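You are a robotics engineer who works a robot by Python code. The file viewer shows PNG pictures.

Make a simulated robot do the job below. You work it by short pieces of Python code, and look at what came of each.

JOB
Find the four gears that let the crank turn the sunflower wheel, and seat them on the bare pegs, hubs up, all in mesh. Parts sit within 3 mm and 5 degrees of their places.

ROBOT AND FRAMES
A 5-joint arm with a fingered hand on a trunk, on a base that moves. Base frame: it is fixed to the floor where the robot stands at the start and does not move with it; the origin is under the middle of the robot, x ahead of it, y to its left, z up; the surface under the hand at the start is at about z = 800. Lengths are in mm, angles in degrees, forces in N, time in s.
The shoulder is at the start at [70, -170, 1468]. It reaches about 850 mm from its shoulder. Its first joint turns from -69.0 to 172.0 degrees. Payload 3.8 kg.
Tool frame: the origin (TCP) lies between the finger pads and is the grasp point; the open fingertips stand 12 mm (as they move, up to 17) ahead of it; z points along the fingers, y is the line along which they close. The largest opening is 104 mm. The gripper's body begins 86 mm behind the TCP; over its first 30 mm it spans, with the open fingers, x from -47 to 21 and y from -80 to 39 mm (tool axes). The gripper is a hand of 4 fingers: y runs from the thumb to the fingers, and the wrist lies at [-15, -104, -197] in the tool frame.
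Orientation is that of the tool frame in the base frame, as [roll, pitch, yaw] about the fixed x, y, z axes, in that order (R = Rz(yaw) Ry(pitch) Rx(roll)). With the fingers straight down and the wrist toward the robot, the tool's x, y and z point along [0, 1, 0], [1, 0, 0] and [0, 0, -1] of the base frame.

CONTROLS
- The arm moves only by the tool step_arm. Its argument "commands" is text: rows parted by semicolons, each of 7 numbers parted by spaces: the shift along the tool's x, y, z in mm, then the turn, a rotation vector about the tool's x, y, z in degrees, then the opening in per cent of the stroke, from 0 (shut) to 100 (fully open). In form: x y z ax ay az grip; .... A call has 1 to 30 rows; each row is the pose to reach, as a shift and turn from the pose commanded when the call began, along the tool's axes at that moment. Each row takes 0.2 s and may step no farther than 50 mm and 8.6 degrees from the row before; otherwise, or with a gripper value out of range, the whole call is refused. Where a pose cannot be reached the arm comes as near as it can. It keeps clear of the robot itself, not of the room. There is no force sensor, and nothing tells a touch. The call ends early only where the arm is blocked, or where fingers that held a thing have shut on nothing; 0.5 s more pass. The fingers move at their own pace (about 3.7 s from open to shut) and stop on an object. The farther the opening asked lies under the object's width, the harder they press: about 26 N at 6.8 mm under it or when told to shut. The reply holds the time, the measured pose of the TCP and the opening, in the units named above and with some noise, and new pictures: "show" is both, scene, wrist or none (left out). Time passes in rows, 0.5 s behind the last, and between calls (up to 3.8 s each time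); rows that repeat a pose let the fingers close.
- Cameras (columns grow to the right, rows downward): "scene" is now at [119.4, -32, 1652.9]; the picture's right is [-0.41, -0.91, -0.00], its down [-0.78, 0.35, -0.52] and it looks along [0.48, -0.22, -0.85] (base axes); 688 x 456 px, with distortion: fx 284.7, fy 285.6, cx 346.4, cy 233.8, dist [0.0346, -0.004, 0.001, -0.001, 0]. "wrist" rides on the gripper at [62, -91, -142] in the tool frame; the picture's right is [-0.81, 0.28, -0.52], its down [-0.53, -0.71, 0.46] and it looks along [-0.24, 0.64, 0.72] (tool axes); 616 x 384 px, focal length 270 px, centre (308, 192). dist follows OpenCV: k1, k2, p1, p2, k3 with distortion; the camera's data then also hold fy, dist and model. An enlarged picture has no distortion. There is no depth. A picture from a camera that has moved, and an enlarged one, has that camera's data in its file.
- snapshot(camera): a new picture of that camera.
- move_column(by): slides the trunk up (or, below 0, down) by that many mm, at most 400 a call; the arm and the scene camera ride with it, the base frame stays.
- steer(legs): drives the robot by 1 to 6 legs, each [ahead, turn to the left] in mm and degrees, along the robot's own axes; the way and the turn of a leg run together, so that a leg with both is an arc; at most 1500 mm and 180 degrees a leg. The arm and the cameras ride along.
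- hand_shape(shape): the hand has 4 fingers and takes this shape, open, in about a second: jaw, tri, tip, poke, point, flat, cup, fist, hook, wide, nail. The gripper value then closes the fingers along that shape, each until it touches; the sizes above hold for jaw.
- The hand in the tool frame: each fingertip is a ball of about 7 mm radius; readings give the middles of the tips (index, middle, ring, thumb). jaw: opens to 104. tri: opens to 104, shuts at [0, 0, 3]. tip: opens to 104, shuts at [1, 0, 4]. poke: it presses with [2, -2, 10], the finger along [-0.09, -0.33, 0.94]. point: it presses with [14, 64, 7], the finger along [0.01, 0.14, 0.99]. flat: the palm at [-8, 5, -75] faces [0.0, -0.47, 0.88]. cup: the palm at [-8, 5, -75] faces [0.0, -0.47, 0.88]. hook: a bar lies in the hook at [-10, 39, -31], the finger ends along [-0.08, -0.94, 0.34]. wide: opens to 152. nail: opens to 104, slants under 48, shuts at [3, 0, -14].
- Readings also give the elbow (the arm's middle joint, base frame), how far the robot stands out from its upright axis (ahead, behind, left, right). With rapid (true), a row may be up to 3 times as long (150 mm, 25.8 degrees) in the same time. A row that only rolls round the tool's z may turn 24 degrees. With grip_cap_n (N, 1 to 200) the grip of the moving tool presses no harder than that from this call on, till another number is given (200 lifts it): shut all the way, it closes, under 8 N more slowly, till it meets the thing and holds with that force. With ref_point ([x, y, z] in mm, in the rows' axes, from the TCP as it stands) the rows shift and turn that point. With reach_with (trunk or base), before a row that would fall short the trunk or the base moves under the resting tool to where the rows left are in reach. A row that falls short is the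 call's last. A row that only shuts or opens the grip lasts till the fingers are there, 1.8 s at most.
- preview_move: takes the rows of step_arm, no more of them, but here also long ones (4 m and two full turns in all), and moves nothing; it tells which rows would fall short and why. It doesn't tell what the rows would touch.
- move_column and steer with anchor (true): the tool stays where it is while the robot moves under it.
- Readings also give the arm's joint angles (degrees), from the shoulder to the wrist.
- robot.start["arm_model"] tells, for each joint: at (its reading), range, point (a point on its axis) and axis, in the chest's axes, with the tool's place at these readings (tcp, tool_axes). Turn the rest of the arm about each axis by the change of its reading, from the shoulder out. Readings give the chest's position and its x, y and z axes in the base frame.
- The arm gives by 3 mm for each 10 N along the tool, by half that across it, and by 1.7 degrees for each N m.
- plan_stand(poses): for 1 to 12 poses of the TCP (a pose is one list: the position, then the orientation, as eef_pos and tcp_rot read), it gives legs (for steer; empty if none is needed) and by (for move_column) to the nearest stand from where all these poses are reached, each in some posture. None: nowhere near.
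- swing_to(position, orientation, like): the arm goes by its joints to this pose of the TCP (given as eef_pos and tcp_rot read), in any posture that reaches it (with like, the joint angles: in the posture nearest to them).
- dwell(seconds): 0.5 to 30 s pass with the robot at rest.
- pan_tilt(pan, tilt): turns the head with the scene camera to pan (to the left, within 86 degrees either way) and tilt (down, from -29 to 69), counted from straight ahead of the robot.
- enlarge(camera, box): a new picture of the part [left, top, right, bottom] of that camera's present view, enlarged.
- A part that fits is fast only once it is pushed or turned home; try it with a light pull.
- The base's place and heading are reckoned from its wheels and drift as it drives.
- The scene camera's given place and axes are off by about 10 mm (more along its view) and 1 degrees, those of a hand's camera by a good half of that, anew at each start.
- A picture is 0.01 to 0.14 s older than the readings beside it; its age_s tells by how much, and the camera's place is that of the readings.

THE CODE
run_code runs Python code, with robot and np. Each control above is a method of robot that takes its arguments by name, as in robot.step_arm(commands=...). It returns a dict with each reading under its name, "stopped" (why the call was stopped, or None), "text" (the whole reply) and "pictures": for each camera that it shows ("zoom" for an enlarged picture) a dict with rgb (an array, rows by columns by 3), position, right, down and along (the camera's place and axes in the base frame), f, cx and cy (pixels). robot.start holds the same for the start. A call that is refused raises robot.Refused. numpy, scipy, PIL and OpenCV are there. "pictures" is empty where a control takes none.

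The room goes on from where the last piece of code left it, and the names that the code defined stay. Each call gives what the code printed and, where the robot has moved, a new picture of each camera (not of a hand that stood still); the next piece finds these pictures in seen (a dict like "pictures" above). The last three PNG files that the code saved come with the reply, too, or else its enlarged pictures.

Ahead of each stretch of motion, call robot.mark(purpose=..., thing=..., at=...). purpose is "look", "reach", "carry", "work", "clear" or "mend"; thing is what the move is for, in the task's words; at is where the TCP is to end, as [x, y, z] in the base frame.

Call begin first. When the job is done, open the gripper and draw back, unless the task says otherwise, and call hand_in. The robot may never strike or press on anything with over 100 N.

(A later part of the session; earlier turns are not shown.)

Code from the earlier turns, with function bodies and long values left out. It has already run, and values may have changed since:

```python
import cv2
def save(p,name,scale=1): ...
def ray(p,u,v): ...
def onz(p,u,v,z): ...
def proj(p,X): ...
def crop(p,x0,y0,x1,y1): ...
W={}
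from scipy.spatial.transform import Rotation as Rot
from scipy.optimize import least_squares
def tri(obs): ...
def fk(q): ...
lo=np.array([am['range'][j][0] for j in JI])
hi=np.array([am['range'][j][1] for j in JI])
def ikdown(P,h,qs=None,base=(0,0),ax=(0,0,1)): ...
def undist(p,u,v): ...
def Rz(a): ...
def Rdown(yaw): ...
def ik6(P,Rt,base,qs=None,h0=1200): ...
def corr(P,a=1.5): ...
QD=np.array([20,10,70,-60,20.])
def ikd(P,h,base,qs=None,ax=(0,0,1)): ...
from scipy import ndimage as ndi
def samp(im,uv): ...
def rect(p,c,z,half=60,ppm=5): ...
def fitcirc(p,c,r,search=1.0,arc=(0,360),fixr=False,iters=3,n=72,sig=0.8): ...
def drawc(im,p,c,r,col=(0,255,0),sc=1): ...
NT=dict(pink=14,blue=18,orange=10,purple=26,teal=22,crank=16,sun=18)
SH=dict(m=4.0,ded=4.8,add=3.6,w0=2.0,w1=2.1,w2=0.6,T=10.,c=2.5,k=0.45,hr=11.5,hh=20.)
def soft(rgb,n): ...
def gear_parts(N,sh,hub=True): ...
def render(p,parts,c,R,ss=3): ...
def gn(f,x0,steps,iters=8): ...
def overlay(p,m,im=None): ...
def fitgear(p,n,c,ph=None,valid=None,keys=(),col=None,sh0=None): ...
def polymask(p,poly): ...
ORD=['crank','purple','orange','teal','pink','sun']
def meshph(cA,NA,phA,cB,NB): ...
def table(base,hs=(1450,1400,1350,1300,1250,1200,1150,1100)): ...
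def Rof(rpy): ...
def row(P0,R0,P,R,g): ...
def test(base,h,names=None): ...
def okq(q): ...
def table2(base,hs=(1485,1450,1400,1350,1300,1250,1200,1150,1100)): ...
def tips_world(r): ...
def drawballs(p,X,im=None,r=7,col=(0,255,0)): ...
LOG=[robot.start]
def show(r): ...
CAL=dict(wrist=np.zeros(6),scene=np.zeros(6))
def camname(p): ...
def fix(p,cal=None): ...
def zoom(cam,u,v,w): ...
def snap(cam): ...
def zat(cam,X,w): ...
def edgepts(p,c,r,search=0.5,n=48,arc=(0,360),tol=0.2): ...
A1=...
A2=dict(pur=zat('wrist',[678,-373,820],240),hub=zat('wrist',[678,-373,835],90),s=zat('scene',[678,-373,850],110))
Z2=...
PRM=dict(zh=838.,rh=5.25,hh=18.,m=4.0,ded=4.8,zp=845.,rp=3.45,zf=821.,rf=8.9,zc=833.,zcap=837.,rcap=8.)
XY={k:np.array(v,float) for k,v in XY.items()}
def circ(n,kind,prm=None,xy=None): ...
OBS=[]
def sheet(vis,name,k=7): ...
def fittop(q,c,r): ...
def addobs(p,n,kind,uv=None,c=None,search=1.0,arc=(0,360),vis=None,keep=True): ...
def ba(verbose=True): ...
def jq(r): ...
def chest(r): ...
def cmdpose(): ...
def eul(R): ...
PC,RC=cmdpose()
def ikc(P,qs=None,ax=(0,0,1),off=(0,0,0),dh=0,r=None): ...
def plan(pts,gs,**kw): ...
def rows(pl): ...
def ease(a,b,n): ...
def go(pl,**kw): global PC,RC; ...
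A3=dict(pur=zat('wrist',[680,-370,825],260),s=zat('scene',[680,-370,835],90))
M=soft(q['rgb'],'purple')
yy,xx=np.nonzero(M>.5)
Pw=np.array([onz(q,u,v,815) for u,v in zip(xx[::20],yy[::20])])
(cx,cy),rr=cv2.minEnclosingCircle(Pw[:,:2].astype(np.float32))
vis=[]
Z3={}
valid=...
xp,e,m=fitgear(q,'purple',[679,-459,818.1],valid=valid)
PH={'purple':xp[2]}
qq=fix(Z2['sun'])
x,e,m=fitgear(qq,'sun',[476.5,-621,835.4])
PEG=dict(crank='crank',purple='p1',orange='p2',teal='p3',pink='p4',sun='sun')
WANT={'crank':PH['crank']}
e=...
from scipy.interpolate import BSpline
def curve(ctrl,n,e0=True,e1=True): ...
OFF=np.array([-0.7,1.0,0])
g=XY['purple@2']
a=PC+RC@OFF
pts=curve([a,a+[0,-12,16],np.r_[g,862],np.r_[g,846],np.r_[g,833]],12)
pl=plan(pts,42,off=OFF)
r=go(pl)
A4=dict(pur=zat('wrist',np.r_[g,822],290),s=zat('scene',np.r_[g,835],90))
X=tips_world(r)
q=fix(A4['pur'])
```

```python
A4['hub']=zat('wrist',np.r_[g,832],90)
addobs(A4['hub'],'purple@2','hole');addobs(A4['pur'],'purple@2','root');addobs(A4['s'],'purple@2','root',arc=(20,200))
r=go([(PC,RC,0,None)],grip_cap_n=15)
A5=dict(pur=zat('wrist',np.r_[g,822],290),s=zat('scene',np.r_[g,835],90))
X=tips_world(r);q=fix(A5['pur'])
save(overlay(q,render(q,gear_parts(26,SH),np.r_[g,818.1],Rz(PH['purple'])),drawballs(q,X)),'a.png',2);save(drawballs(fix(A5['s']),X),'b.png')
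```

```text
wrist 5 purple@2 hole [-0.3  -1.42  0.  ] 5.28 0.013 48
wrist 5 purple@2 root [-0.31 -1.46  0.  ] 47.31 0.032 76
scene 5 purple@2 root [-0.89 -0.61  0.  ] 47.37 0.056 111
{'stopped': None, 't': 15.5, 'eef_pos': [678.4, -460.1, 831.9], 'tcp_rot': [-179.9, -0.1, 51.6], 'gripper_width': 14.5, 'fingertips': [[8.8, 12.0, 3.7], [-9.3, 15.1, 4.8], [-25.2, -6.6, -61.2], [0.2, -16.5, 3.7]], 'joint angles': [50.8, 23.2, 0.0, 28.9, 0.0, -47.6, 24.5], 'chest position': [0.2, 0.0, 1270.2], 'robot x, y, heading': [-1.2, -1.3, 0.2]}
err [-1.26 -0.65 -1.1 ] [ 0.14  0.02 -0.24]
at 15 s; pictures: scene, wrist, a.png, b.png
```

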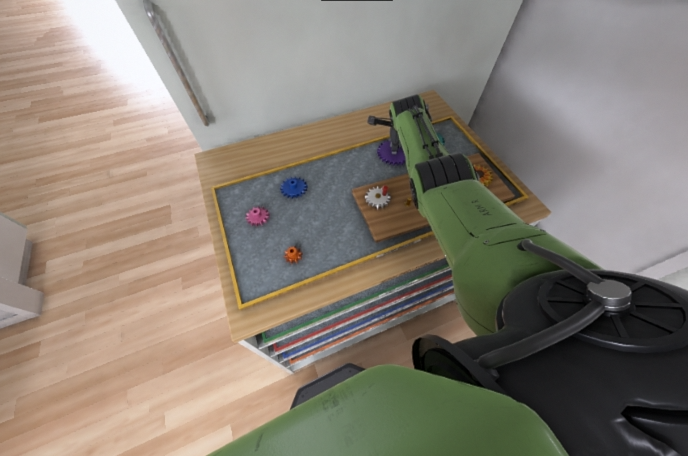

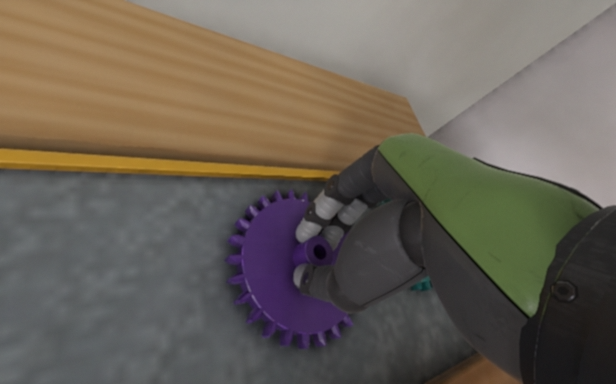

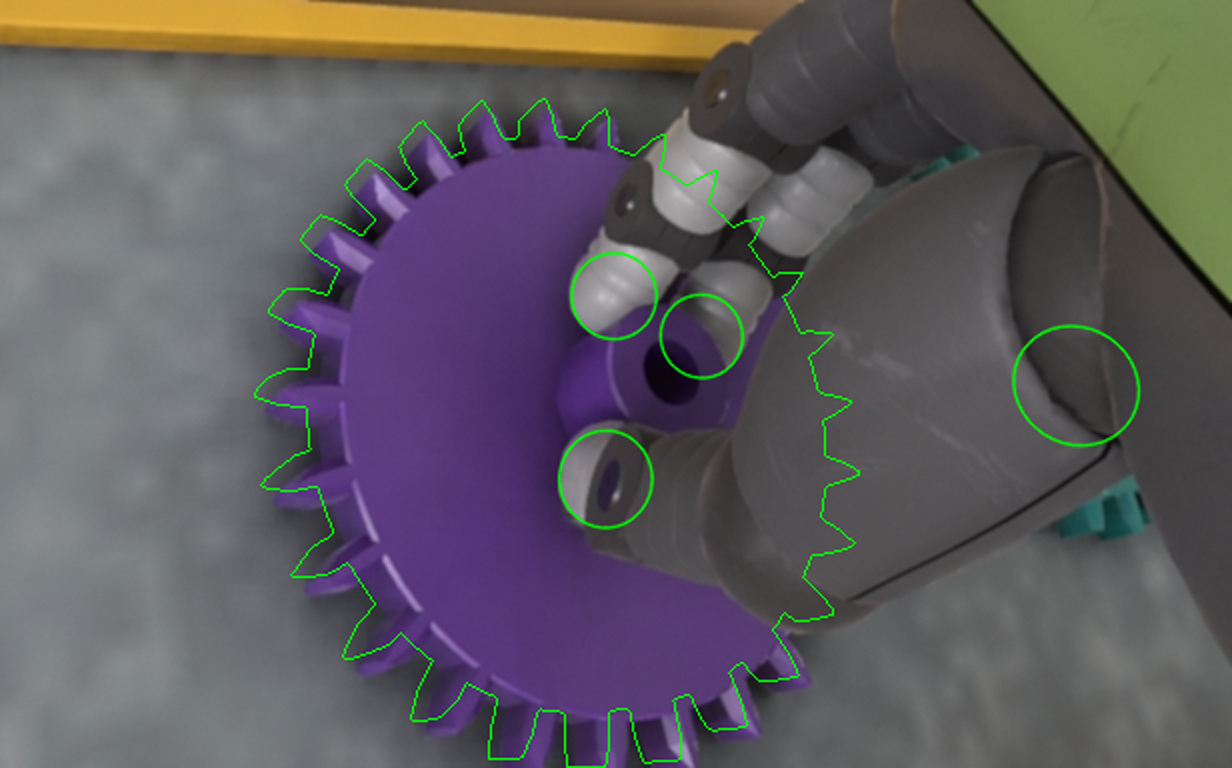

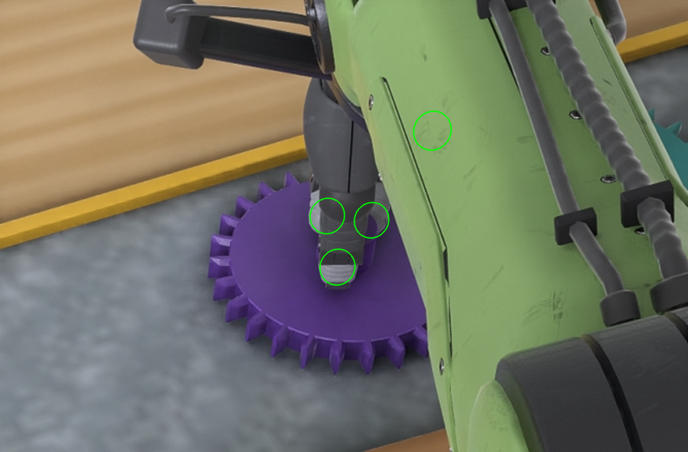

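```python
def tocam(q,c,R):
    """picture q expressed in the frame (c,R)"""
    o=dict(q);o.update(position=R.T@(q['position']-c),right=R.T@q['right'],down=R.T@q['down'],along=R.T@q['along']);return o
def backz(q,pts,z):
    d=q['along']+np.outer((pts[:,0]-q['cx'])/q['f'],q['right'])+np.outer((pts[:,1]-q['cy'])/q['f'],q['down'])
    return q['position']+d*((z-q['position'][2])/d[:,2])[:,None]
def gearpose(qg,qh,n,c,R=None,search=3.,arc=None,vis='v.png',extra=()):
    c=np.array(c,float);R=np.eye(3) if R is None else R;rr=2*NT[n]-PRM['ded'];hh=PRM['hh']
    lh=tocam(qh,c,R)
    # dark blob for the bore
    im=rect(lh,[0,0],hh,12,5).astype(np.float32).sum(2);k=cv2.getStructuringElement(cv2.MORPH_ELLIPSE,(51,51)).astype(np.float32)
    s=cv2.filter2D(im,-1,k)[25:-25,25:-25];i,j=np.unravel_index(s.argmin(),s.shape);c0=[12-(i+25)/5,12-(j+25)/5,hh]
    ch,rh,e=fitcirc(lh,c0,PRM['rh'],search=1.2,iters=4);ph=edgepts(lh,ch,rh)
    c=c+R@np.r_[ch[:2],0];views=[qg]+list(extra)
    for it in range(3):
        PR=[]
        for v in views:
            lg=tocam(v,c,R);cr,r2,e=fitcirc(lg,[0,0,0],rr,search=1.6 if it==0 else .8,n=240,iters=4,fixr=(it==0));PR.append(edgepts(lg,cr,r2,n=240,tol=.3))
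        def f(x):
            c2=c+x[:3];R2=Rot.from_rotvec(np.radians([x[3],x[4],0])).as_matrix()@R
            return np.concatenate([np.linalg.norm(backz(tocam(qh,c2,R2),ph,hh)[:,:2],axis=1)-PRM['rh']]+[np.linalg.norm(backz(tocam(v,c2,R2),pr,0)[:,:2],axis=1)-rr for v,pr in zip(views,PR)])
        s=least_squares(f,np.zeros(5),loss='cauchy',f_scale=.1);x=s.x
        c=c+x[:3];R=Rot.from_rotvec(np.radians([x[3],x[4],0])).as_matrix()@R
    print('gear',c,'axis deg',np.degrees(R[:2,2]),'res',np.median(np.abs(s.fun)).round(3),len(ph),[len(p) for p in PR],'sd',.15*np.sqrt(np.diag(np.linalg.inv(s.jac.T@s.jac))))
    ims=[]
    for v,pts in ((qg,PR[0]),(qh,ph)):
        im=v['rgb'].copy()
        for a in pts: cv2.circle(im,(int(round(a[0])),int(round(a[1]))),1,(255,255,0),-1)
        ims.append(im)
    return c,R,ims
def handmask(q):
    """True where the wrist picture is not covered by the gripping hand"""
    poly=np.array([(616,0),(330,0),(322,185),(300,215),(292,235),(296,250),(290,270),(293,292),(330,312),(350,325),(380,320),(420,300),(480,384),(616,384)],float)
    return ~polymask(q,(poly-[308,192])/269.6*q['f']+[q['cx'],q['cy']])
def inhand(n,cguess,R=None,col=None,w=None):
    r=LOG[-1];w=w or (2*NT[n]+4)*4+70
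    pg=zat('wrist',cguess,w);phb=zat('wrist',np.array(cguess)+[0,0,15],80);qg=fix(pg)
    c,R,ims=gearpose(qg,fix(phb),n,cguess,R)
    lg=tocam(qg,c,R);x,e,m=fitgear(lg,n,[0,0,0],valid=handmask(qg),col=col)
    print('silhouette',x,e);save(np.hstack([overlay(qg,m,ims[0]),ims[1]]),'v.png')
    # phase with the centre held
    M=soft(qg['rgb'],col or n);roi=ndi.binary_dilation(m>.5,iterations=15)&handmask(qg);parts=gear_parts(NT[n],SH)
    xx,e=gn(lambda x:cv2.GaussianBlur((render(lg,parts,np.zeros(3),Rz(x[0]))-M)*roi,(0,0),1.5)[roi],[x[2]],[8/NT[n]]);print('phase',xx)
    Rt=Rof(r['tcp_rot']);off=Rt.T@(c-np.array(r['eef_pos']));Rg=Rt.T@R@Rz(xx[0])
    print('in tool',off,'axis',np.degrees(-Rg[:2,2]))
    return dict(c=c,R=R@Rz(xx[0]),off=off,Rg=Rg,pg=pg,ph=phb)
H=inhand('purple',np.r_[g+[-1.5,-1],818.1])
def phase_of(R): return np.degrees(np.arctan2(R[1,0],R[0,0]))
def wrap(a,N): p=360/N;return (a+p/2)%p-p/2
def options(n,H,dhs,z=842,tilt=False):
    for dh in dhs:
        p,R,qq_,e=ikc(np.r_[XY[PEG[n]],z],dh=dh,off=H['off'],ax=-H['Rg'][:,2] if tilt else (0,0,1),qs=QD);print(dh,'yaw',eul(R)[2].round(1),qq_,round(e,2),'phase err',wrap(phase_of(R@H['Rg'])-WANT[n],NT[n]).round(2))
options('purple',H,(0,10,20,30,40,50))
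```

```text
gear [ 677.98 -462.15  817.72] axis deg [ 0.   -0.04] res 0.057 48 [123] sd [0.03 0.07 0.09 0.13 0.1 ]
silhouette [-0.04 -0.04  9.44] 599.2820478982115
phase [9.47]
in tool [-1.89  0.96 14.18] axis [-0.07  0.08]
0 yaw 38.1 [  5.77  29.76 106.62 -89.77  54.87] 0.0 phase err -2.97
10 yaw 39.2 [  5.    29.46 105.47 -87.4   54.24] 0.0 phase err -1.84
20 yaw 40.4 [  4.29  29.15 104.25 -85.01  53.56] 0.0 phase err -0.7
30 yaw 41.5 [  3.65  28.83 102.96 -82.61  52.83] 0.0 phase err 0.44
40 yaw 42.6 [  3.07  28.48 101.61 -80.2   52.06] 0.0 phase err 1.58
50 yaw 43.8 [  2.57  28.13 100.18 -77.8   51.24] 0.0 phase err 2.71
at 15 s; pictures: v.png
```

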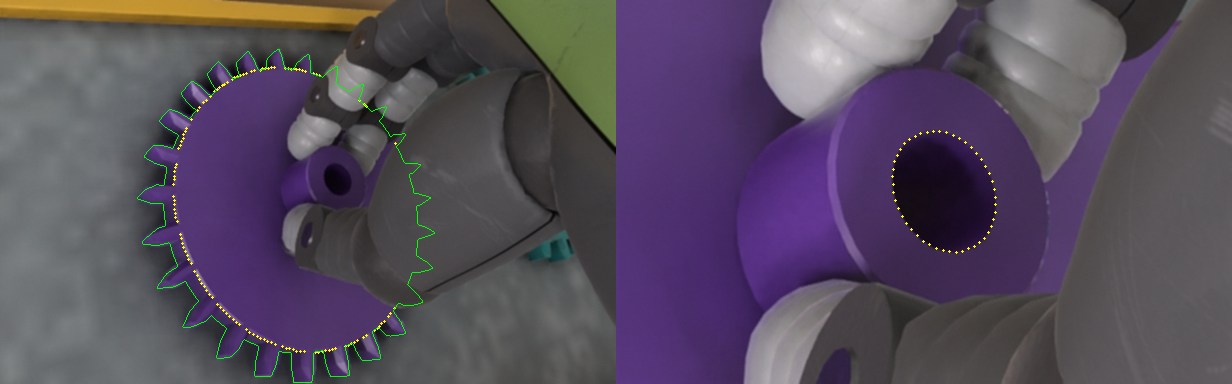

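```python
qq=fix(Z2['crank']);hb=onz(qq,732-450+120,427-300+76,835.4);print('handle base',hb,np.linalg.norm(hb[:2]-XY['p1']))
print('handle top',tri([(qq,742-450+120,362-300+76),(fix(W['crank']),407,107)]))
robot.mark(purpose='carry',thing='purple gear',at=[480,-386,850])
r=show(robot.move_column(by=26));PC,RC=cmdpose();print(PC,eul(RC))
H=inhand('purple',H['c']+[0,0,26])
```

```text
handle base [ 526.61 -339.04  835.4 ] 68.61891383959691
handle top (array([ 527.27, -339.  ,  864.4 ]), [0.3, 0.3])
{'stopped': None, 't': 16.5, 'eef_pos': [679.7, -460.0, 856.6], 'tcp_rot': [-179.9, 0.0, 51.6], 'gripper_width': 14.6, 'fingertips': [[8.8, 12.0, 3.7], [-9.3, 15.1, 4.8], [-25.2, -3.8, -65.6], [0.2, -16.5, 3.7]], 'joint angles': [50.8, 23.2, 0.0, 28.8, 0.0, -47.5, 24.5], 'chest position': [2.5, -0.2, 1297.6], 'robot x, y, heading': [-1.2, -1.3, 0.2]}
[ 678.95 -460.26  859.45] [179.98   0.11  51.76]
gear [ 678.05 -461.52  843.69] axis deg [1.08 0.46] res 0.052 48 [125] sd [0.03 0.07 0.09 0.14 0.09]
silhouette [-0.08  0.02  9.7 ] 438.36482777349073
phase [9.75]
in tool [-2.21 -0.33 12.91] axis [-1.03 -0.46]
at 17 s; pictures: scene, wrist, v.png
```

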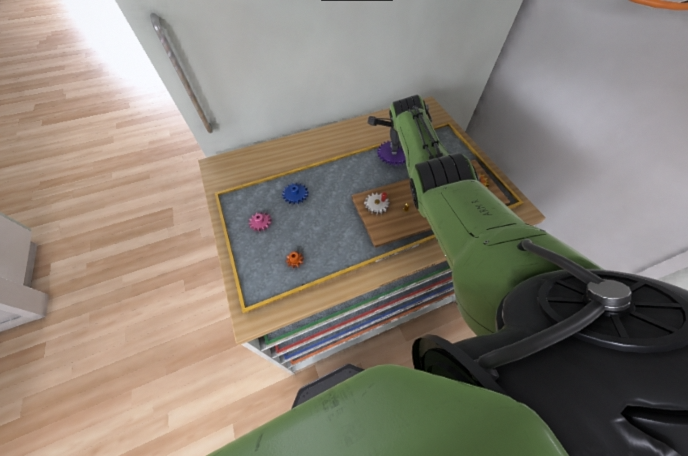

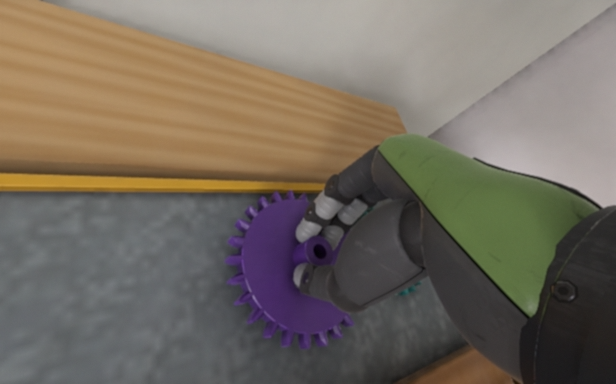

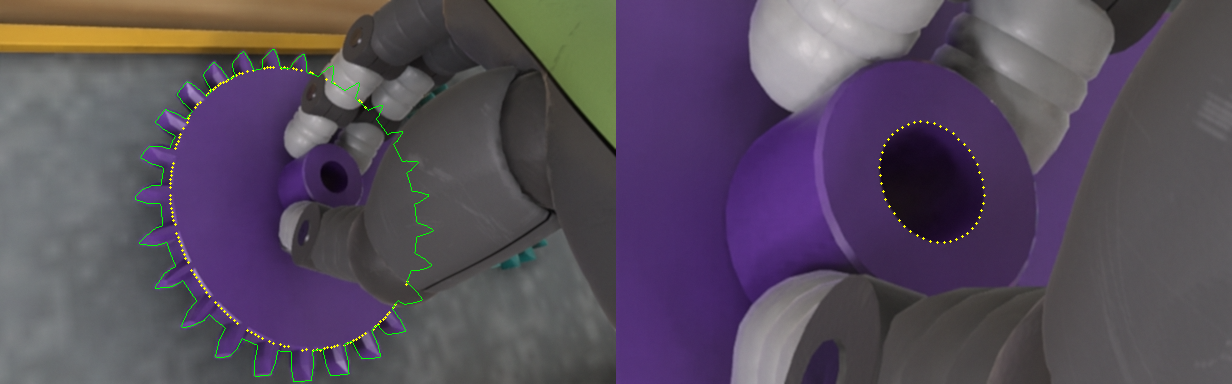

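```python
s=robot.snapshot(camera='wrist');print({k:v for k,v in s.items() if k!='pictures'})
def camA(p):
    A=np.stack([p['right'],p['down'],p['along']],1);U,_,Vt=np.linalg.svd(A);return U@Vt
L=[]
for p in (W['crank'],A1['pur'],A2['pur'],A3['pur'],A4['pur'],A5['pur'],H['pg']):
    r=LOG[p['k']];Rt=Rof(r['tcp_rot']);t=Rt.T@(p['position']-r['eef_pos']);Rc=Rt.T@camA(p);print(p['k'],t,eul(Rc));L.append((t,Rc))
TC=np.mean([l[0] for l in L[:2]],0);RCt=Rot.from_matrix([l[1] for l in L[:2]]).mean().as_matrix()
def toolpose(p=None):
    p=p or snap('wrist');Rt=camA(p)@RCt.T;return p['position']-Rt@TC,Rt
for i in range(3):
    P,R=toolpose();print(P,eul(R),snap('scene')['position'])
P,R=toolpose(H['pg']);print(P,eul(R))
```

```text
{'stopped': None, 'text': 'taken', 'taken': ''}
0 [  61.04  -90.11 -142.2 ] [ 32.18  31.13 161.11]
2 [  61.59  -89.83 -141.29] [ 32.18  31.11 161.07]
3 [  61.39  -91.94 -141.65] [ 32.13  31.11 161.13]
4 [  62.44  -90.97 -142.23] [ 32.18  31.18 161.15]
5 [  61.81  -89.36 -141.54] [ 32.05  31.25 161.26]
6 [  61.75  -89.44 -141.54] [ 32.07  31.25 161.27]
7 [  61.24  -90.9  -142.94] [ 32.12  31.12 161.28]
[ 678.43 -459.58  857.75] [-179.86    0.02   51.39] [ 119.9  -32.2 1481.6]
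[ 678.43 -459.58  857.75] [-179.86    0.02   51.39] [ 119.9  -32.2 1481.6]
[ 678.43 -459.58  857.75] [-179.86    0.02   51.39] [ 119.9  -32.2 1481.6]
[ 678.43 -459.58  857.75] [-179.86    0.02   51.39]
at 17 s; pictures: none, as the robot has not moved
```

```python
for r in LOG:
    p,R,_=fk(jq(r));c,A=chest(r);print(np.array(r['eef_pos'])-(A@p+c),np.array(r['eef_pos'])-p,np.degrees(Rot.from_matrix(Rof(r['tcp_rot'])@(R).T).as_rotvec()),r['chest axes'][2],r['trunk travel left (down, up)'])
for p in (W['crank'],A1['pur'],A2['pur'],A3['pur'],A4['pur'],A5['pur'],H['pg']):
    P,R=toolpose(p);r=LOG[p['k']];pf,Rf,_=fk(jq(r));print(p['k'],P,eul(R),P-pf)
BASE=np.array([0,0,0.]);HT=1296.5
def ikc(P,qs=None,ax=(0,0,1),off=(0,0,0),dh=0):
    A=Rz(BASE[2]);c=np.array([BASE[0],BASE[1],HT+dh]);ax=np.array(ax,float);ax/=np.linalg.norm(ax)
    def pose(q):
        p,R,_=fk(q);return A@p+c,A@R
    def f(q):
        p,R=pose(q);return np.r_[p+R@np.array(off)-P,200*(R@ax-[0,0,-1])]
    s=least_squares(f,jq(LOG[-1]) if qs is None else qs,bounds=(lo,hi));p,R=pose(s.x)
    U,_,Vt=np.linalg.svd(R)
    return p,U@Vt,s.x,np.linalg.norm(s.fun)
p,R,q_,e=ikc(PC,ax=RC.T@[0,0,-1]);print(p,eul(R),eul(RC),q_,jq(LOG[-1]))
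```

```text
[ 0.45 -0.23 -0.02] [  -0.45   -0.1  1468.33] [ 0.02 -0.   -0.1 ] [0.0, -0.0003, 1.0] [-921.0, 19.0]
[ 0.35 -0.33 -0.02] [  -0.55   -0.2  1468.33] [ 0.02 -0.   -0.1 ] [0.0, -0.0003, 1.0] [-921.0, 19.0]
[ 0.08 -0.83  0.03] [  -0.88   -0.72 1468.59] [ 0.07 -0.02 -0.12] [-0.0001, -0.0003, 1.0] [-921.0, 19.0]
[-0.03 -1.06 -0.2 ] [  -0.09   -0.66 1270.07] [ 0.04 -0.01 -0.14] [-0.0001, 0.0, 1.0] [-723.0, 217.0]
[ 0.21 -1.03  0.25] [   0.26   -0.74 1270.31] [ 0.06 -0.11 -0.06] [0.0001, -0.0002, 1.0] [-723.0, 217.0]
[-0.26 -0.99  0.48] [  -0.31   -0.76 1270.61] [ 0.1  -0.07 -0.  ] [-0.0001, -0.0003, 1.0] [-723.0, 217.0]
[-0.76 -0.9  -0.22] [  -0.6    -0.77 1269.77] [ 0.13  0.03 -0.03] [0.0001, -0.0003, 1.0] [-723.0, 217.0]
[-1.48 -0.61 -2.16] [   0.85   -0.6  1294.94] [ 0.05  0.09 -0.03] [0.0004, -0.0005, 1.0] [-749.0, 191.0]
0 [ 347.34 -486.52 1008.66] [180.     0.01  89.88] [  -0.61   -0.41 1468.79]
2 [ 677.3  -373.21 1102.94] [-180.     -0.11   57.52] [  -0.58   -0.54 1468.13]
3 [ 676.17 -371.97  905.84] [179.94  -0.1   57.44] [  -1.92    0.47 1269.9 ]
4 [ 678.76 -367.73  846.09] [-179.92   -0.04   59.84] [  -0.18    0.52 1270.89]
5 [ 678.19 -460.43  831.96] [-179.84    0.06   51.37] [  -0.32   -1.09 1270.47]
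6 [ 678.31 -460.45  831.78] [-179.85    0.06   51.36] [  -0.69   -1.12 1269.65]
7 [ 678.43 -459.58  857.75] [-179.86    0.02   51.39] [  -0.42   -0.17 1296.09]
[ 678.95 -460.26  859.45] [179.98   0.11  51.71] [179.98   0.11  51.76] [ 50.88  23.27  28.89 -47.66  24.31] [ 50.8  23.2  28.8 -47.5  24.5]
at 17 s; pictures: none, as the robot has not moved
```

```python
def retool(H):
    P,Rt=toolpose(H['pg']);H['off']=Rt.T@(H['c']-P);H['Rg']=Rt.T@H['R'];print('in tool',H['off'],np.degrees(-H['Rg'][:2,2]));return H
_inhand=inhand
def inhand(*a,**k): return retool(_inhand(*a,**k))
retool(H);options('purple',H,(0,),tilt=True);options('purple',H,(0,))
a=PC+RC@H['off'];b=np.r_[XY['p1'],868]
pts=curve([a,a+[-25,8,42],np.r_[(a[:2]+b[:2])/2+[0,-8],890],b+[12,-8,20],b],15);print(pts)
def planv(pts,gs,off,ax0,ax1):
    out=[];qs=None;n=len(pts)
    for i,(P,g) in enumerate(zip(pts,np.broadcast_to(gs,n))):
        s=(i+1)/n;p,R,qs,e=ikc(np.array(P,float),qs,off=off,ax=np.array(ax0)*(1-s)+np.array(ax1)*s);assert e<.3,(P,e,qs);out.append((p,R,g,qs))
    return out
def axnow(): return RC.T@[0,0,-1]
pl=planv(pts,0,H['off'],axnow(),-H['Rg'][:,2]);print([eul(x[1])[2].round(1) for x in pl],pl[-1][3])
r=go(pl)
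```

```text
in tool [-1.75  0.95 14.06] [-1.01 -0.41]
0 yaw 39.8 [  3.28  29.27 103.74 -83.01  55.16] 0.0 phase err -0.74
0 yaw 40.6 [  3.87  29.02 103.35 -83.67  53.6 ] 0.0 phase err 0.0
[[ 677.06 -461.75  847.93]
 [ 672.42 -460.28  854.88]
 [ 664.36 -457.78  864.91]
 [ 652.18 -454.09  875.98]
 [ 635.31 -449.12  885.05]
 [ 614.61 -443.18  888.74]
 [ 592.44 -436.32  889.28]
 [ 570.14 -428.5   889.43]
 [ 548.49 -420.13  889.27]
 [ 528.24 -411.69  888.77]
 [ 510.18 -403.78  886.6 ]
 [ 495.41 -396.93  882.16]
 [ 485.11 -391.7   876.04]
 [ 479.66 -388.57  870.36]
 [ 478.09 -387.56  868.  ]]
[np.float64(51.2), np.float64(50.0), np.float64(48.5), np.float64(46.6), np.float64(44.4), np.float64(42.2), np.float64(40.2), np.float64(38.4), np.float64(36.9), np.float64(35.9), np.float64(35.3), np.float64(35.3), np.float64(35.9), np.float64(36.6), np.float64(36.8)] [  5.14  30.07 106.91 -89.28  56.92]
{'stopped': None, 't': 20.0, 'eef_pos': [479.1, -387.3, 882.2], 'tcp_rot': [179.6, -1.0, 36.7], 'gripper_width': 13.4, 'fingertips': [[8.7, 11.8, 3.8], [-9.3, 15.1, 4.8], [-25.2, -3.8, -65.6], [-1.5, -15.8, 2.9]], 'joint angles': [5.2, 30.1, 0.0, 106.7, 0.0, -89.2, 57.0], 'chest position': [2.2, 0.1, 1297.6], 'robot x, y, heading': [-1.2, -1.3, 0.2]}
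err [ 0.45 -1.48  0.11] [ 0.    0.02 -0.14]
at 20 s; pictures: scene, wrist
```

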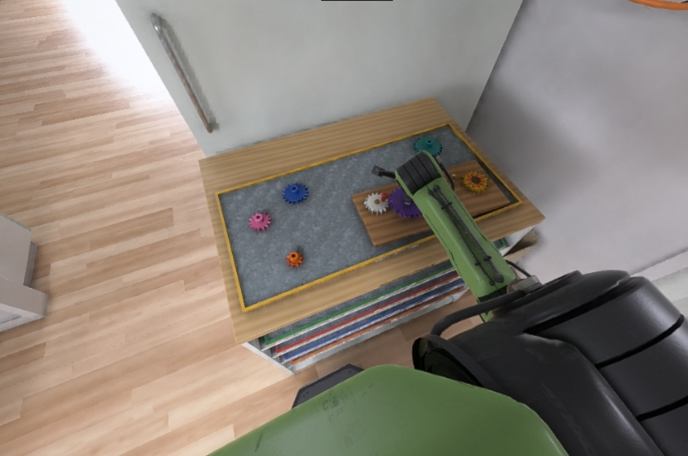

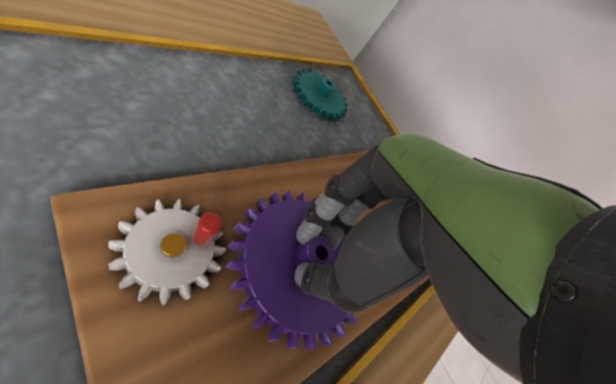

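```python
DK={}
_fix=fix
def fix(p,cal=None):
    if cal is None: cal=CAL[p['cam']]+DK.get((p['cam'],p['k']),0)
    return _fix(p,cal)
def localize(cam,items,prior=(.9,.1),keep=True,name='l.png',search=1.8):
    vis=[];n0=len(OBS)
    for n,kind,w,*rest in items:
        p=zat(cam,circ(n,kind)[0],w);addobs(p,n,kind,search=search,vis=vis,**(rest[0] if rest else {}))
    ob=OBS[n0:]
    if not keep: del OBS[n0:]
    def f(x,parts=False):
        R=[]
        for p,n,kind,pts in ob:
            c,r=circ(n,kind);R.append((np.linalg.norm(backz(fix(p,CAL[cam]+x),pts,c[2])-c,axis=1)-r)/.6)
        if parts:return R
        return np.concatenate(R+[x/np.repeat(prior,3)])
    s=least_squares(f,np.zeros(6));DK[(cam,ob[0][0]['k'])]=s.x
    print('delta',s.x,'rms',[round(float(np.sqrt((r**2).mean())*.6),2) for r in f(s.x,True)]);sheet(vis,name,len(vis))
localize('wrist',[('crank','cap',90),('crank','root',190),('teal','hole',60),('teal','root',100)])
H=inhand('purple',PC+RC@H['off'])
localize('scene',[('crank','cap',70),('crank','root',75),('teal','hole',70),('blue','hole',70),('orange','hole',70)],name='m.png')
ps=fix(zat('scene',H['c'],80));c,rr,e=fitcirc(ps,H['c'],47.4,arc=(30,200),fixr=True,n=200);print('scene says',c,e)
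im=ps['rgb'].copy();drawc(im,ps,c,rr);save(im,'s.png')
print('bore bottom - peg',(H['c']-10*H['R'][:,2])[:2]-XY['p1'])
options('purple',H,(0,),tilt=True)
```

```text
wrist 8 crank cap [1.35 0.5  0.  ] 7.47 0.119 27
wrist 8 crank root [1.22 0.54 0.  ] 27.38 0.04 98
wrist 8 teal hole [0.09 1.23 0.  ] 5.26 0.031 48
wrist 8 teal root [0.32 0.98 0.  ] 39.33 0.066 92
delta [ 1.06  0.97 -0.23  0.08  0.   -0.09] rms [0.18, 0.1, 0.14, 0.17]
gear [ 476.6 -389.   868.8] axis deg [-1.16 -1.17] res 0.046 48 [122] sd [0.03 0.07 0.09 0.12 0.1 ]
silhouette [-0.13 -0.05 12.15] 625.2664649137416
phase [12.24]
in tool [-3.25 -0.22 13.34] axis [ 0.64 -0.65]
in tool [-4.07  0.74 13.68] [ 0.58 -0.57]
scene 8 crank cap [0.04 0.18 0.  ] 7.44 0.136 27
scene 8 crank root [0.07 0.05 0.  ] 27.36 0.053 92
scene 8 teal hole [-0.04  0.12  0.  ] 5.27 0.034 46
scene 8 blue hole [-0.09  0.11  0.  ] 5.27 0.031 46
scene 8 orange hole [0.17 0.03 0.  ] 5.28 0.024 48
delta [ 0.4   0.35 -0.13  0.02 -0.02  0.01] rms [0.12, 0.11, 0.06, 0.08, 0.07]
scene says [ 476.98 -389.28  868.8 ] 0.061901073895457515
bore bottom - peg [-1.28 -1.24]
0 yaw 43.1 [  3.63  28.87 103.44 -82.37  51.31] 0.0 phase err 5.93
at 20 s; pictures: v.png, m.png, s.png
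```

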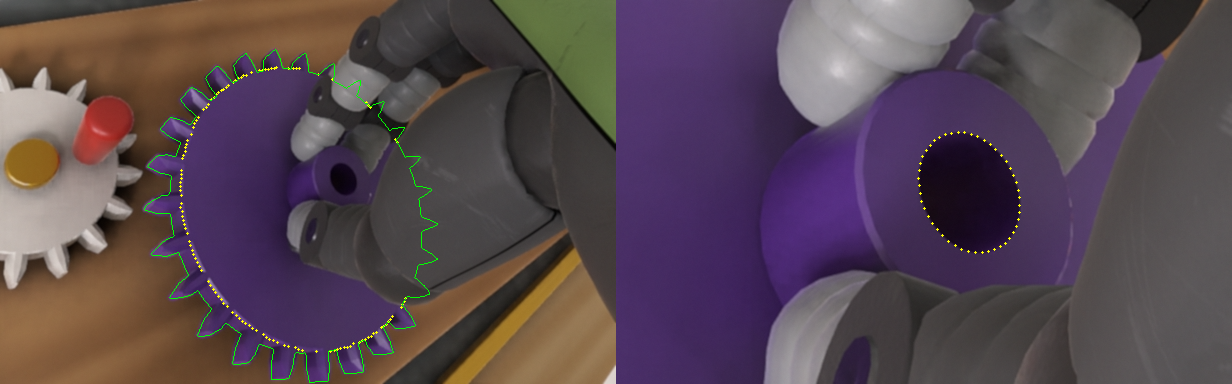

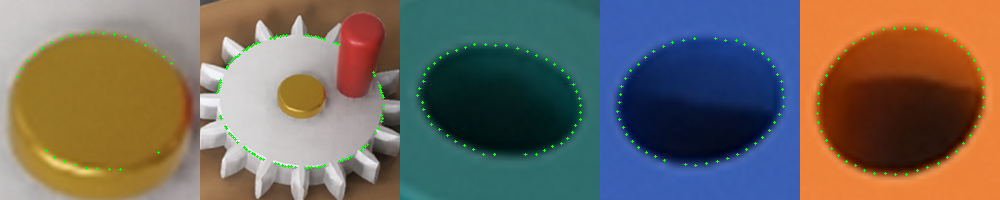

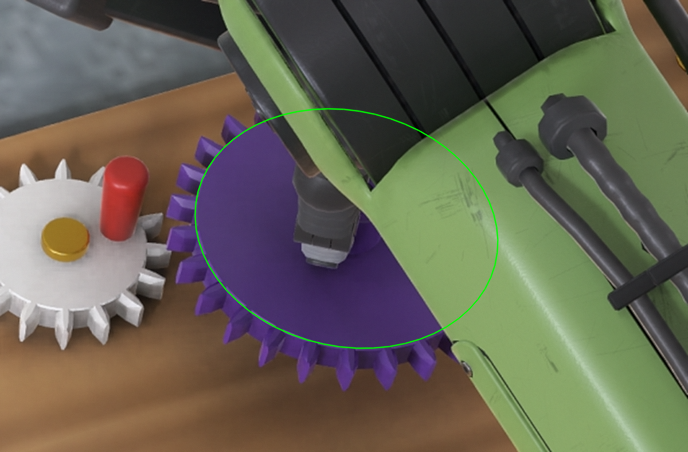

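```python
def nudge(d,n,g=0,ctrl=None,dax=(0,0,0)):
    """move the held gear's centre by d (base axes), keeping the tool's lean"""
    a=PC+RC@H['off'];d=np.array(d,float)
    pts=curve([a,a+[d[0],d[1],d[2]*.15],a+d] if ctrl is None else [a]+[a+np.array(c) for c in ctrl]+[a+d],n)
    return go(planv(pts,g,H['off'],axnow(),axnow()+dax))
r=nudge([1.25,1.45,860.8-H['c'][2]],4)
localize('wrist',[('crank','cap',90),('crank','root',190),('teal','hole',60),('teal','root',100)])
H=inhand('purple',PC+RC@H['off'])
print('bore bottom - peg',(H['c']-10*H['R'][:,2])[:2]-XY['p1'],'phase err',wrap(phase_of(H['R'])-WANT['purple'],26))
```

```text
{'stopped': None, 't': 21.0, 'eef_pos': [481.1, -384.5, 874.0], 'tcp_rot': [179.8, -1.1, 38.2], 'gripper_width': 13.5, 'fingertips': [[8.7, 11.8, 3.8], [-9.3, 15.1, 4.8], [-25.2, -3.8, -65.6], [-0.3, -16.5, 2.7]], 'joint angles': [4.8, 29.5, 0.0, 105.7, 0.0, -87.1, 55.8], 'chest position': [2.1, 0.1, 1297.6], 'robot x, y, heading': [-1.2, -1.3, 0.2]}
err [ 1.27 -0.2  -0.08] [ 0.22  0.06 -0.05]
wrist 9 crank cap [ 2.06 -0.76  0.  ] 7.45 0.167 25
wrist 9 crank root [0.6  0.37 0.  ] 27.45 0.081 41
wrist 9 teal hole [0.77 0.49 0.  ] 5.25 0.02 48
wrist 9 teal root [0.97 0.3  0.  ] 39.31 0.051 97
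delta [-0.06  1.67  0.08  0.12  0.11 -0.01] rms [0.85, 0.62, 0.13, 0.15]
gear [ 479.33 -387.11  859.48] axis deg [-1.3  -1.02] res 0.048 48 [128] sd [0.03 0.08 0.08 0.18 0.1 ]
silhouette [-0.12 -0.14 11.69] 706.1762992727096
phase [11.79]
in tool [-3.28  0.91 14.47] axis [ 0.55 -0.2 ]
in tool [-3.36  0.15 14.69] [ 0.66 -0.26]
bore bottom - peg [1.47 0.62] phase err -0.999975703001029
at 21 s; pictures: scene, wrist, l.png, v.png
```

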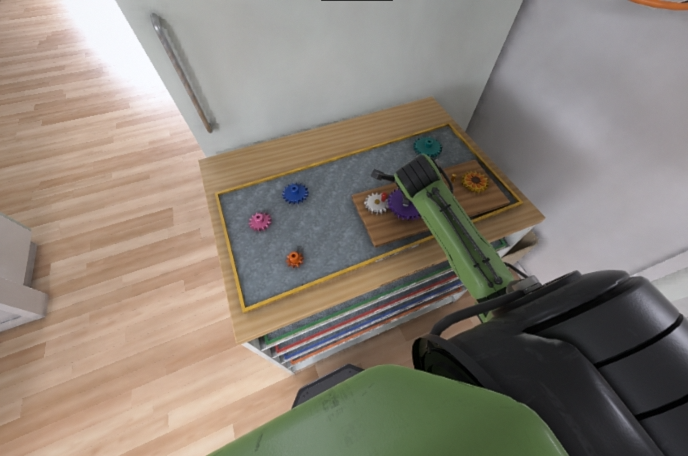

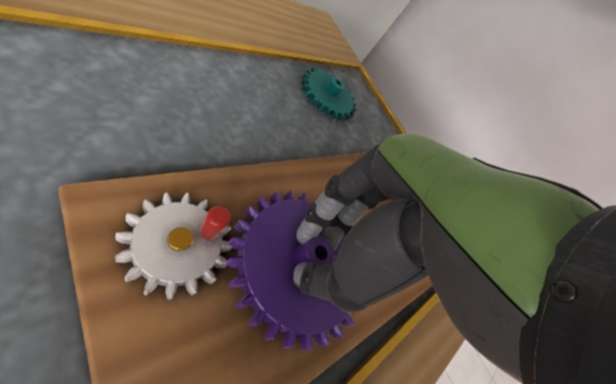

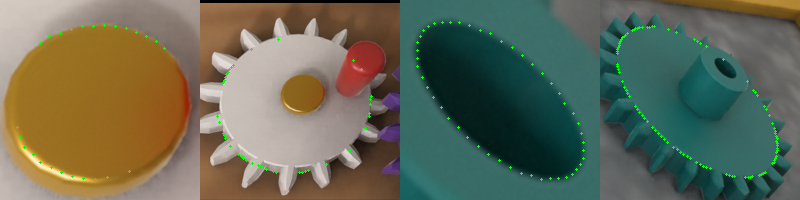

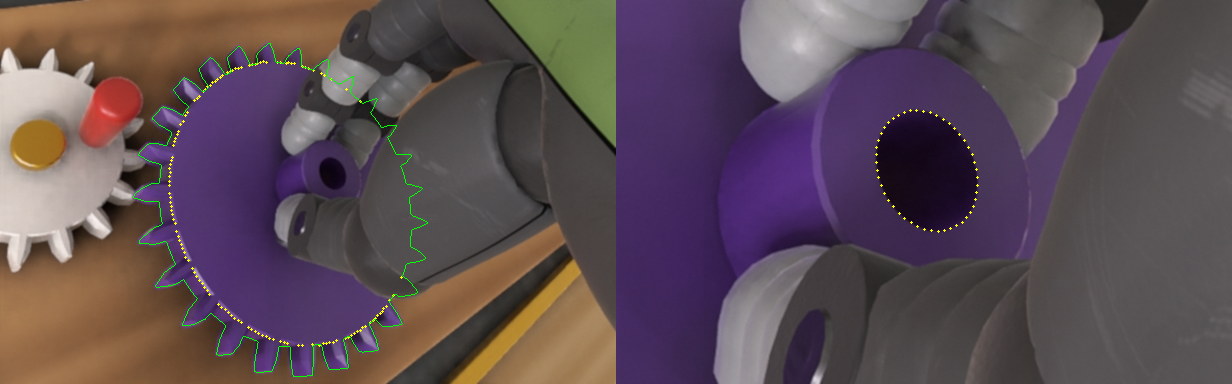

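```python
def localize(cam,items,prior=(1.,.12),name='l.png',search=1.6,init=None):
    k=len(LOG)-1;OBS[:]=[o for o in OBS if not(o[0]['k']==k and o[0]['cam']==cam)]
    if init is None: DK.pop((cam,k),None)
    else: DK[(cam,k)]=init
    pics=[zat(cam,circ(n,kind)[0],w) for n,kind,w,*rest in items];n0=len(OBS)
    import io,contextlib
    for it in range(2):
        del OBS[n0:];vis=[];d={};buf=io.StringIO()
        with contextlib.redirect_stdout(buf):
            for p,(n,kind,w,*rest) in zip(pics,items):
                c0=circ(n,kind)[0]
                if kind=='hole' and it==0:
                    im=rect(fix(p),c0,c0[2],13,5).astype(np.float32).sum(2);ke=cv2.getStructuringElement(cv2.MORPH_ELLIPSE,(51,51)).astype(np.float32)
                    s=cv2.filter2D(im,-1,ke)[25:-25,25:-25];i,j=np.unravel_index(s.argmin(),s.shape);d[n]=np.array([13-(i+25)/5,13-(j+25)/5,0])
                d[n]=addobs(p,n,kind,c=c0+d.get(n,0),search=search if it==0 else 1.,vis=vis,**(rest[0] if rest else {}))-c0
        ob=OBS[n0:]
        def f(x,parts=False):
            R=[]
            for p,n,kind,pts in ob:
                c,r=circ(n,kind);R.append((np.linalg.norm(backz(fix(p,CAL[cam]+x),pts,c[2])-c,axis=1)-r)/(1.5 if kind=='cap' else .6))
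            if parts:return R
            return np.concatenate(R+[x/np.repeat(prior,3)])
        s=least_squares(f,np.zeros(6));DK[(cam,k)]=s.x
    print(buf.getvalue(),'delta',s.x,'rms',[round(float(np.sqrt((r**2).mean())*.6),2) for r in f(s.x,True)]);sheet(vis,name,len(vis))
localize('wrist',[('crank','cap',90),('crank','root',190),('teal','hole',60),('teal','root',100)])
H=inhand('purple',PC+RC@H['off'])
print('bore bottom - peg',(H['c']-10*H['R'][:,2])[:2]-XY['p1'],'phase err',wrap(phase_of(H['R'])-WANT['purple'],26))
localize('scene',[('crank','cap',70),('crank','root',75),('teal','hole',70),('orange','hole',70)],name='m.png')
ps=fix(zat('scene',H['c'],80));c,rr,e=fitcirc(ps,H['c'],47.4,arc=(30,200),fixr=True,n=200);print('scene says',c,e)
```

```text
wrist 9 crank cap [ 0.13 -0.12  0.  ] 7.49 0.134 27
wrist 9 crank root [ 0.02 -0.04  0.  ] 27.43 0.037 100
wrist 9 teal hole [-0.08  0.06  0.  ] 5.27 0.023 48
wrist 9 teal root [ 0.05 -0.01  0.  ] 39.48 0.058 98
 delta [ 0.73  1.66 -1.59  0.04  0.01 -0.1 ] rms [0.08, 0.1, 0.09, 0.16]
gear [ 478.47 -386.2   860.89] axis deg [-1.24 -1.38] res 0.055 48 [123] sd [0.03 0.07 0.09 0.14 0.1 ]
silhouette [-0.18 -0.23 11.75] 712.9326055795764
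phase [11.91]
in tool [-3.37 -0.33 13.05] axis [ 0.73 -0.52]
in tool [-3.46 -1.09 13.27] [ 0.84 -0.58]
bore bottom - peg [0.6  1.59] phase err -0.8822819366976091
scene 9 crank cap [-0.04  0.14  0.  ] 7.43 0.097 26
scene 9 crank root [-0.02 -0.01  0.  ] 27.37 0.045 93
scene 9 teal hole [-0.01  0.03  0.  ] 5.27 0.024 47
scene 9 orange hole [0.02 0.   0.  ] 5.29 0.02 48
 delta [-0.05  0.08 -0.06  0.    0.01 -0.01] rms [0.05, 0.11, 0.06, 0.05]
scene says [ 478.49 -386.39  860.89] 0.0820944169941264
at 21 s; pictures: l.png, v.png, m.png
```

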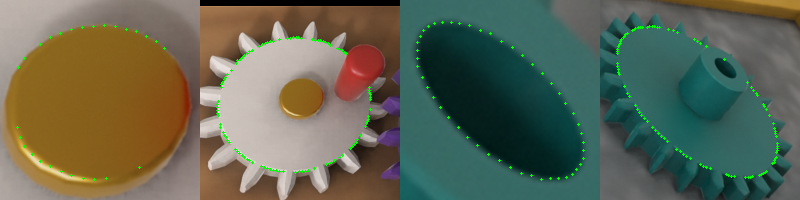

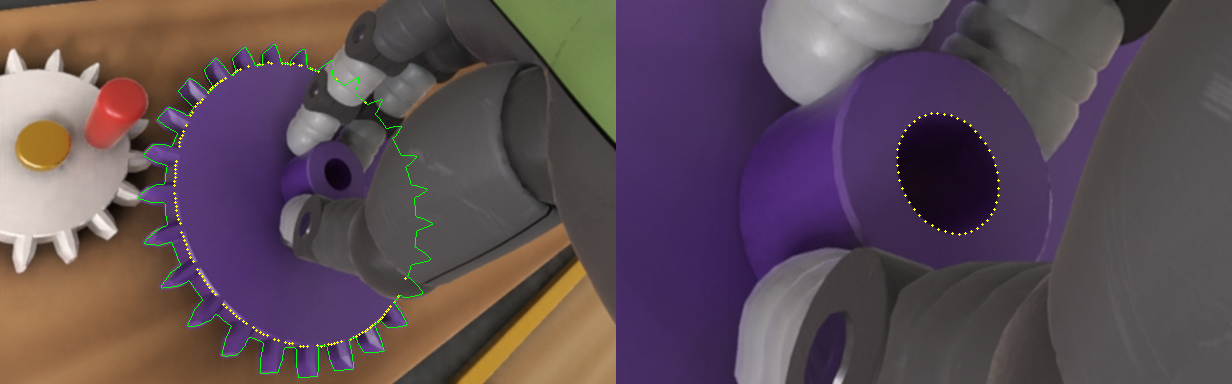

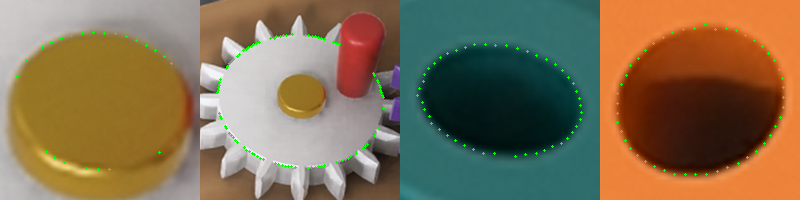

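```python
r=nudge([-0.5,-1.1,-8],6,ctrl=[[-.5,-1.1,-.2],[-.5,-1.1,-2]])
ITEMS=[('crank','cap',90),('crank','root',190),('teal','hole',60),('teal','root',100)]
def check(n,items,col=None):
    global H
    localize('wrist',items)
    H=inhand(n,PC+RC@H['off'],col=col)
    print('>>> bore bottom - peg',(H['c']-10*H['R'][:,2])[:2]-XY[PEG[n]],'z',H['c'][2].round(2),'phase err',wrap(phase_of(H['R'])-WANT[n],NT[n]).round(2))
check('purple',ITEMS)
```

```text
{'stopped': None, 't': 22.4, 'eef_pos': [479.5, -386.5, 864.8], 'tcp_rot': [179.7, -0.9, 38.7], 'gripper_width': 13.5, 'fingertips': [[8.7, 11.8, 3.8], [-9.3, 15.1, 4.8], [-25.2, -3.8, -65.6], [-0.3, -16.5, 2.7]], 'joint angles': [4.1, 29.5, 0.0, 104.7, 0.0, -85.3, 55.7], 'chest position': [2.2, 0.1, 1297.6], 'robot x, y, heading': [-1.2, -1.3, 0.2]}
err [ 0.18 -1.13 -1.28] [ 0.02  0.16 -0.15]
wrist 10 crank cap [ 0.11 -0.11  0.  ] 7.49 0.138 26
wrist 10 crank root [ 0.02 -0.02  0.  ] 27.4 0.034 99
wrist 10 teal hole [-0.09  0.07  0.  ] 5.28 0.024 48
wrist 10 teal root [ 0.02 -0.03  0.  ] 39.45 0.055 101
 delta [ 0.79 -0.36 -0.77  0.04 -0.02 -0.02] rms [0.08, 0.09, 0.09, 0.15]
gear [ 477.51 -387.77  852.21] axis deg [-2.32 -1.52] res 0.043 48 [126] sd [0.02 0.07 0.08 0.14 0.09]
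silhouette [-0.13 -0.08 12.02] 672.08777813439
phase [12.1]
in tool [-2.54 -0.32 12.55] axis [ 1.86 -0.03]
in tool [-2.28  1.01 13.  ] [ 1.76 -0.01]
>>> bore bottom - peg [-0.17  0.05] z 852.21 phase err -0.7
at 22 s; pictures: scene, wrist, l.png, v.png
```

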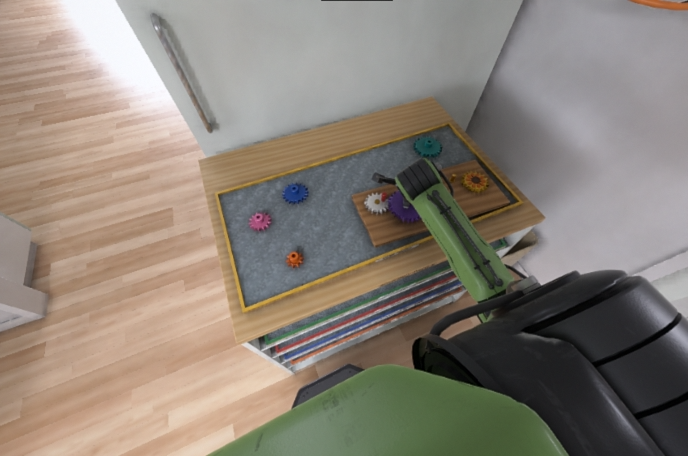

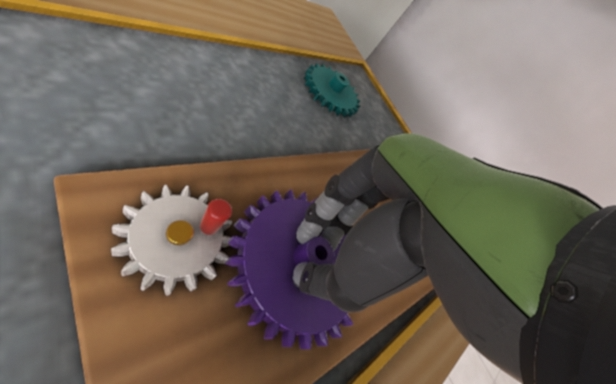

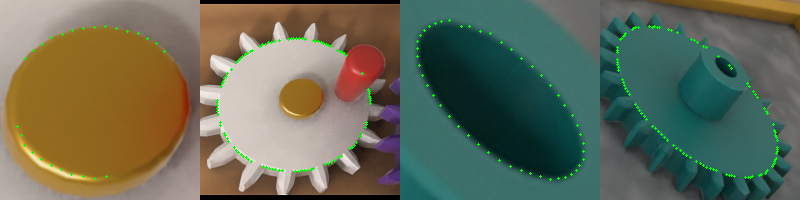

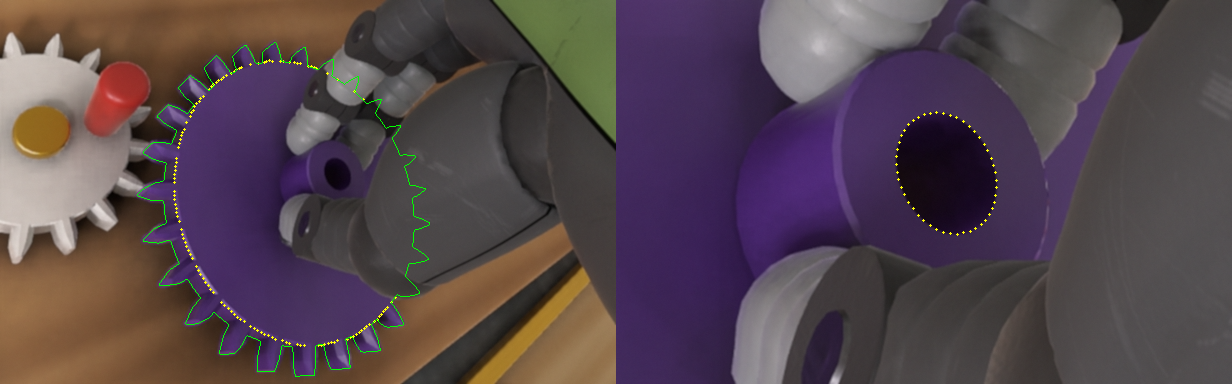

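```python
r=nudge([0.9,0.45,-16.3],7)
check('purple',ITEMS)
```

```text
{'stopped': None, 't': 24.1, 'eef_pos': [480.3, -385.9, 849.0], 'tcp_rot': [179.6, -1.0, 40.7], 'gripper_width': 13.4, 'fingertips': [[8.8, 11.8, 4.0], [-9.3, 15.1, 4.8], [-25.2, -3.8, -65.6], [-0.3, -16.5, 2.7]], 'joint angles': [3.0, 29.0, 0.0, 102.6, 0.0, -81.1, 54.5], 'chest position': [2.5, 0.3, 1297.6], 'robot x, y, heading': [-1.2, -1.3, 0.2]}
err [ 0.16 -1.01 -0.78] [ 0.    0.02 -0.21]
wrist 11 crank cap [ 0.11 -0.07  0.  ] 7.49 0.121 27
wrist 11 crank root [ 0.02 -0.01  0.  ] 27.39 0.034 97
wrist 11 teal hole [-0.09  0.11  0.  ] 5.28 0.026 48
wrist 11 teal root [ 0.11 -0.17  0.  ] 39.51 0.05 94
 delta [ 0.9   0.67 -1.03  0.07 -0.07 -0.1 ] rms [0.07, 0.09, 0.15, 0.17]
gear [ 477.79 -387.54  836.18] axis deg [-0.77 -0.42] res 0.056 47 [132] sd [0.03 0.07 0.09 0.16 0.09]
silhouette [-0.26 -0.3   0.82] 1011.0202811530526
phase [1.03]
in tool [-3.2  -0.48 12.77] axis [-0.14 -0.22]
in tool [-2.93  0.22 13.02] [-0.13 -0.16]
>>> bore bottom - peg [-0.16  0.09] z 836.18 phase err 2.09
at 24 s; pictures: scene, wrist, l.png, v.png
```

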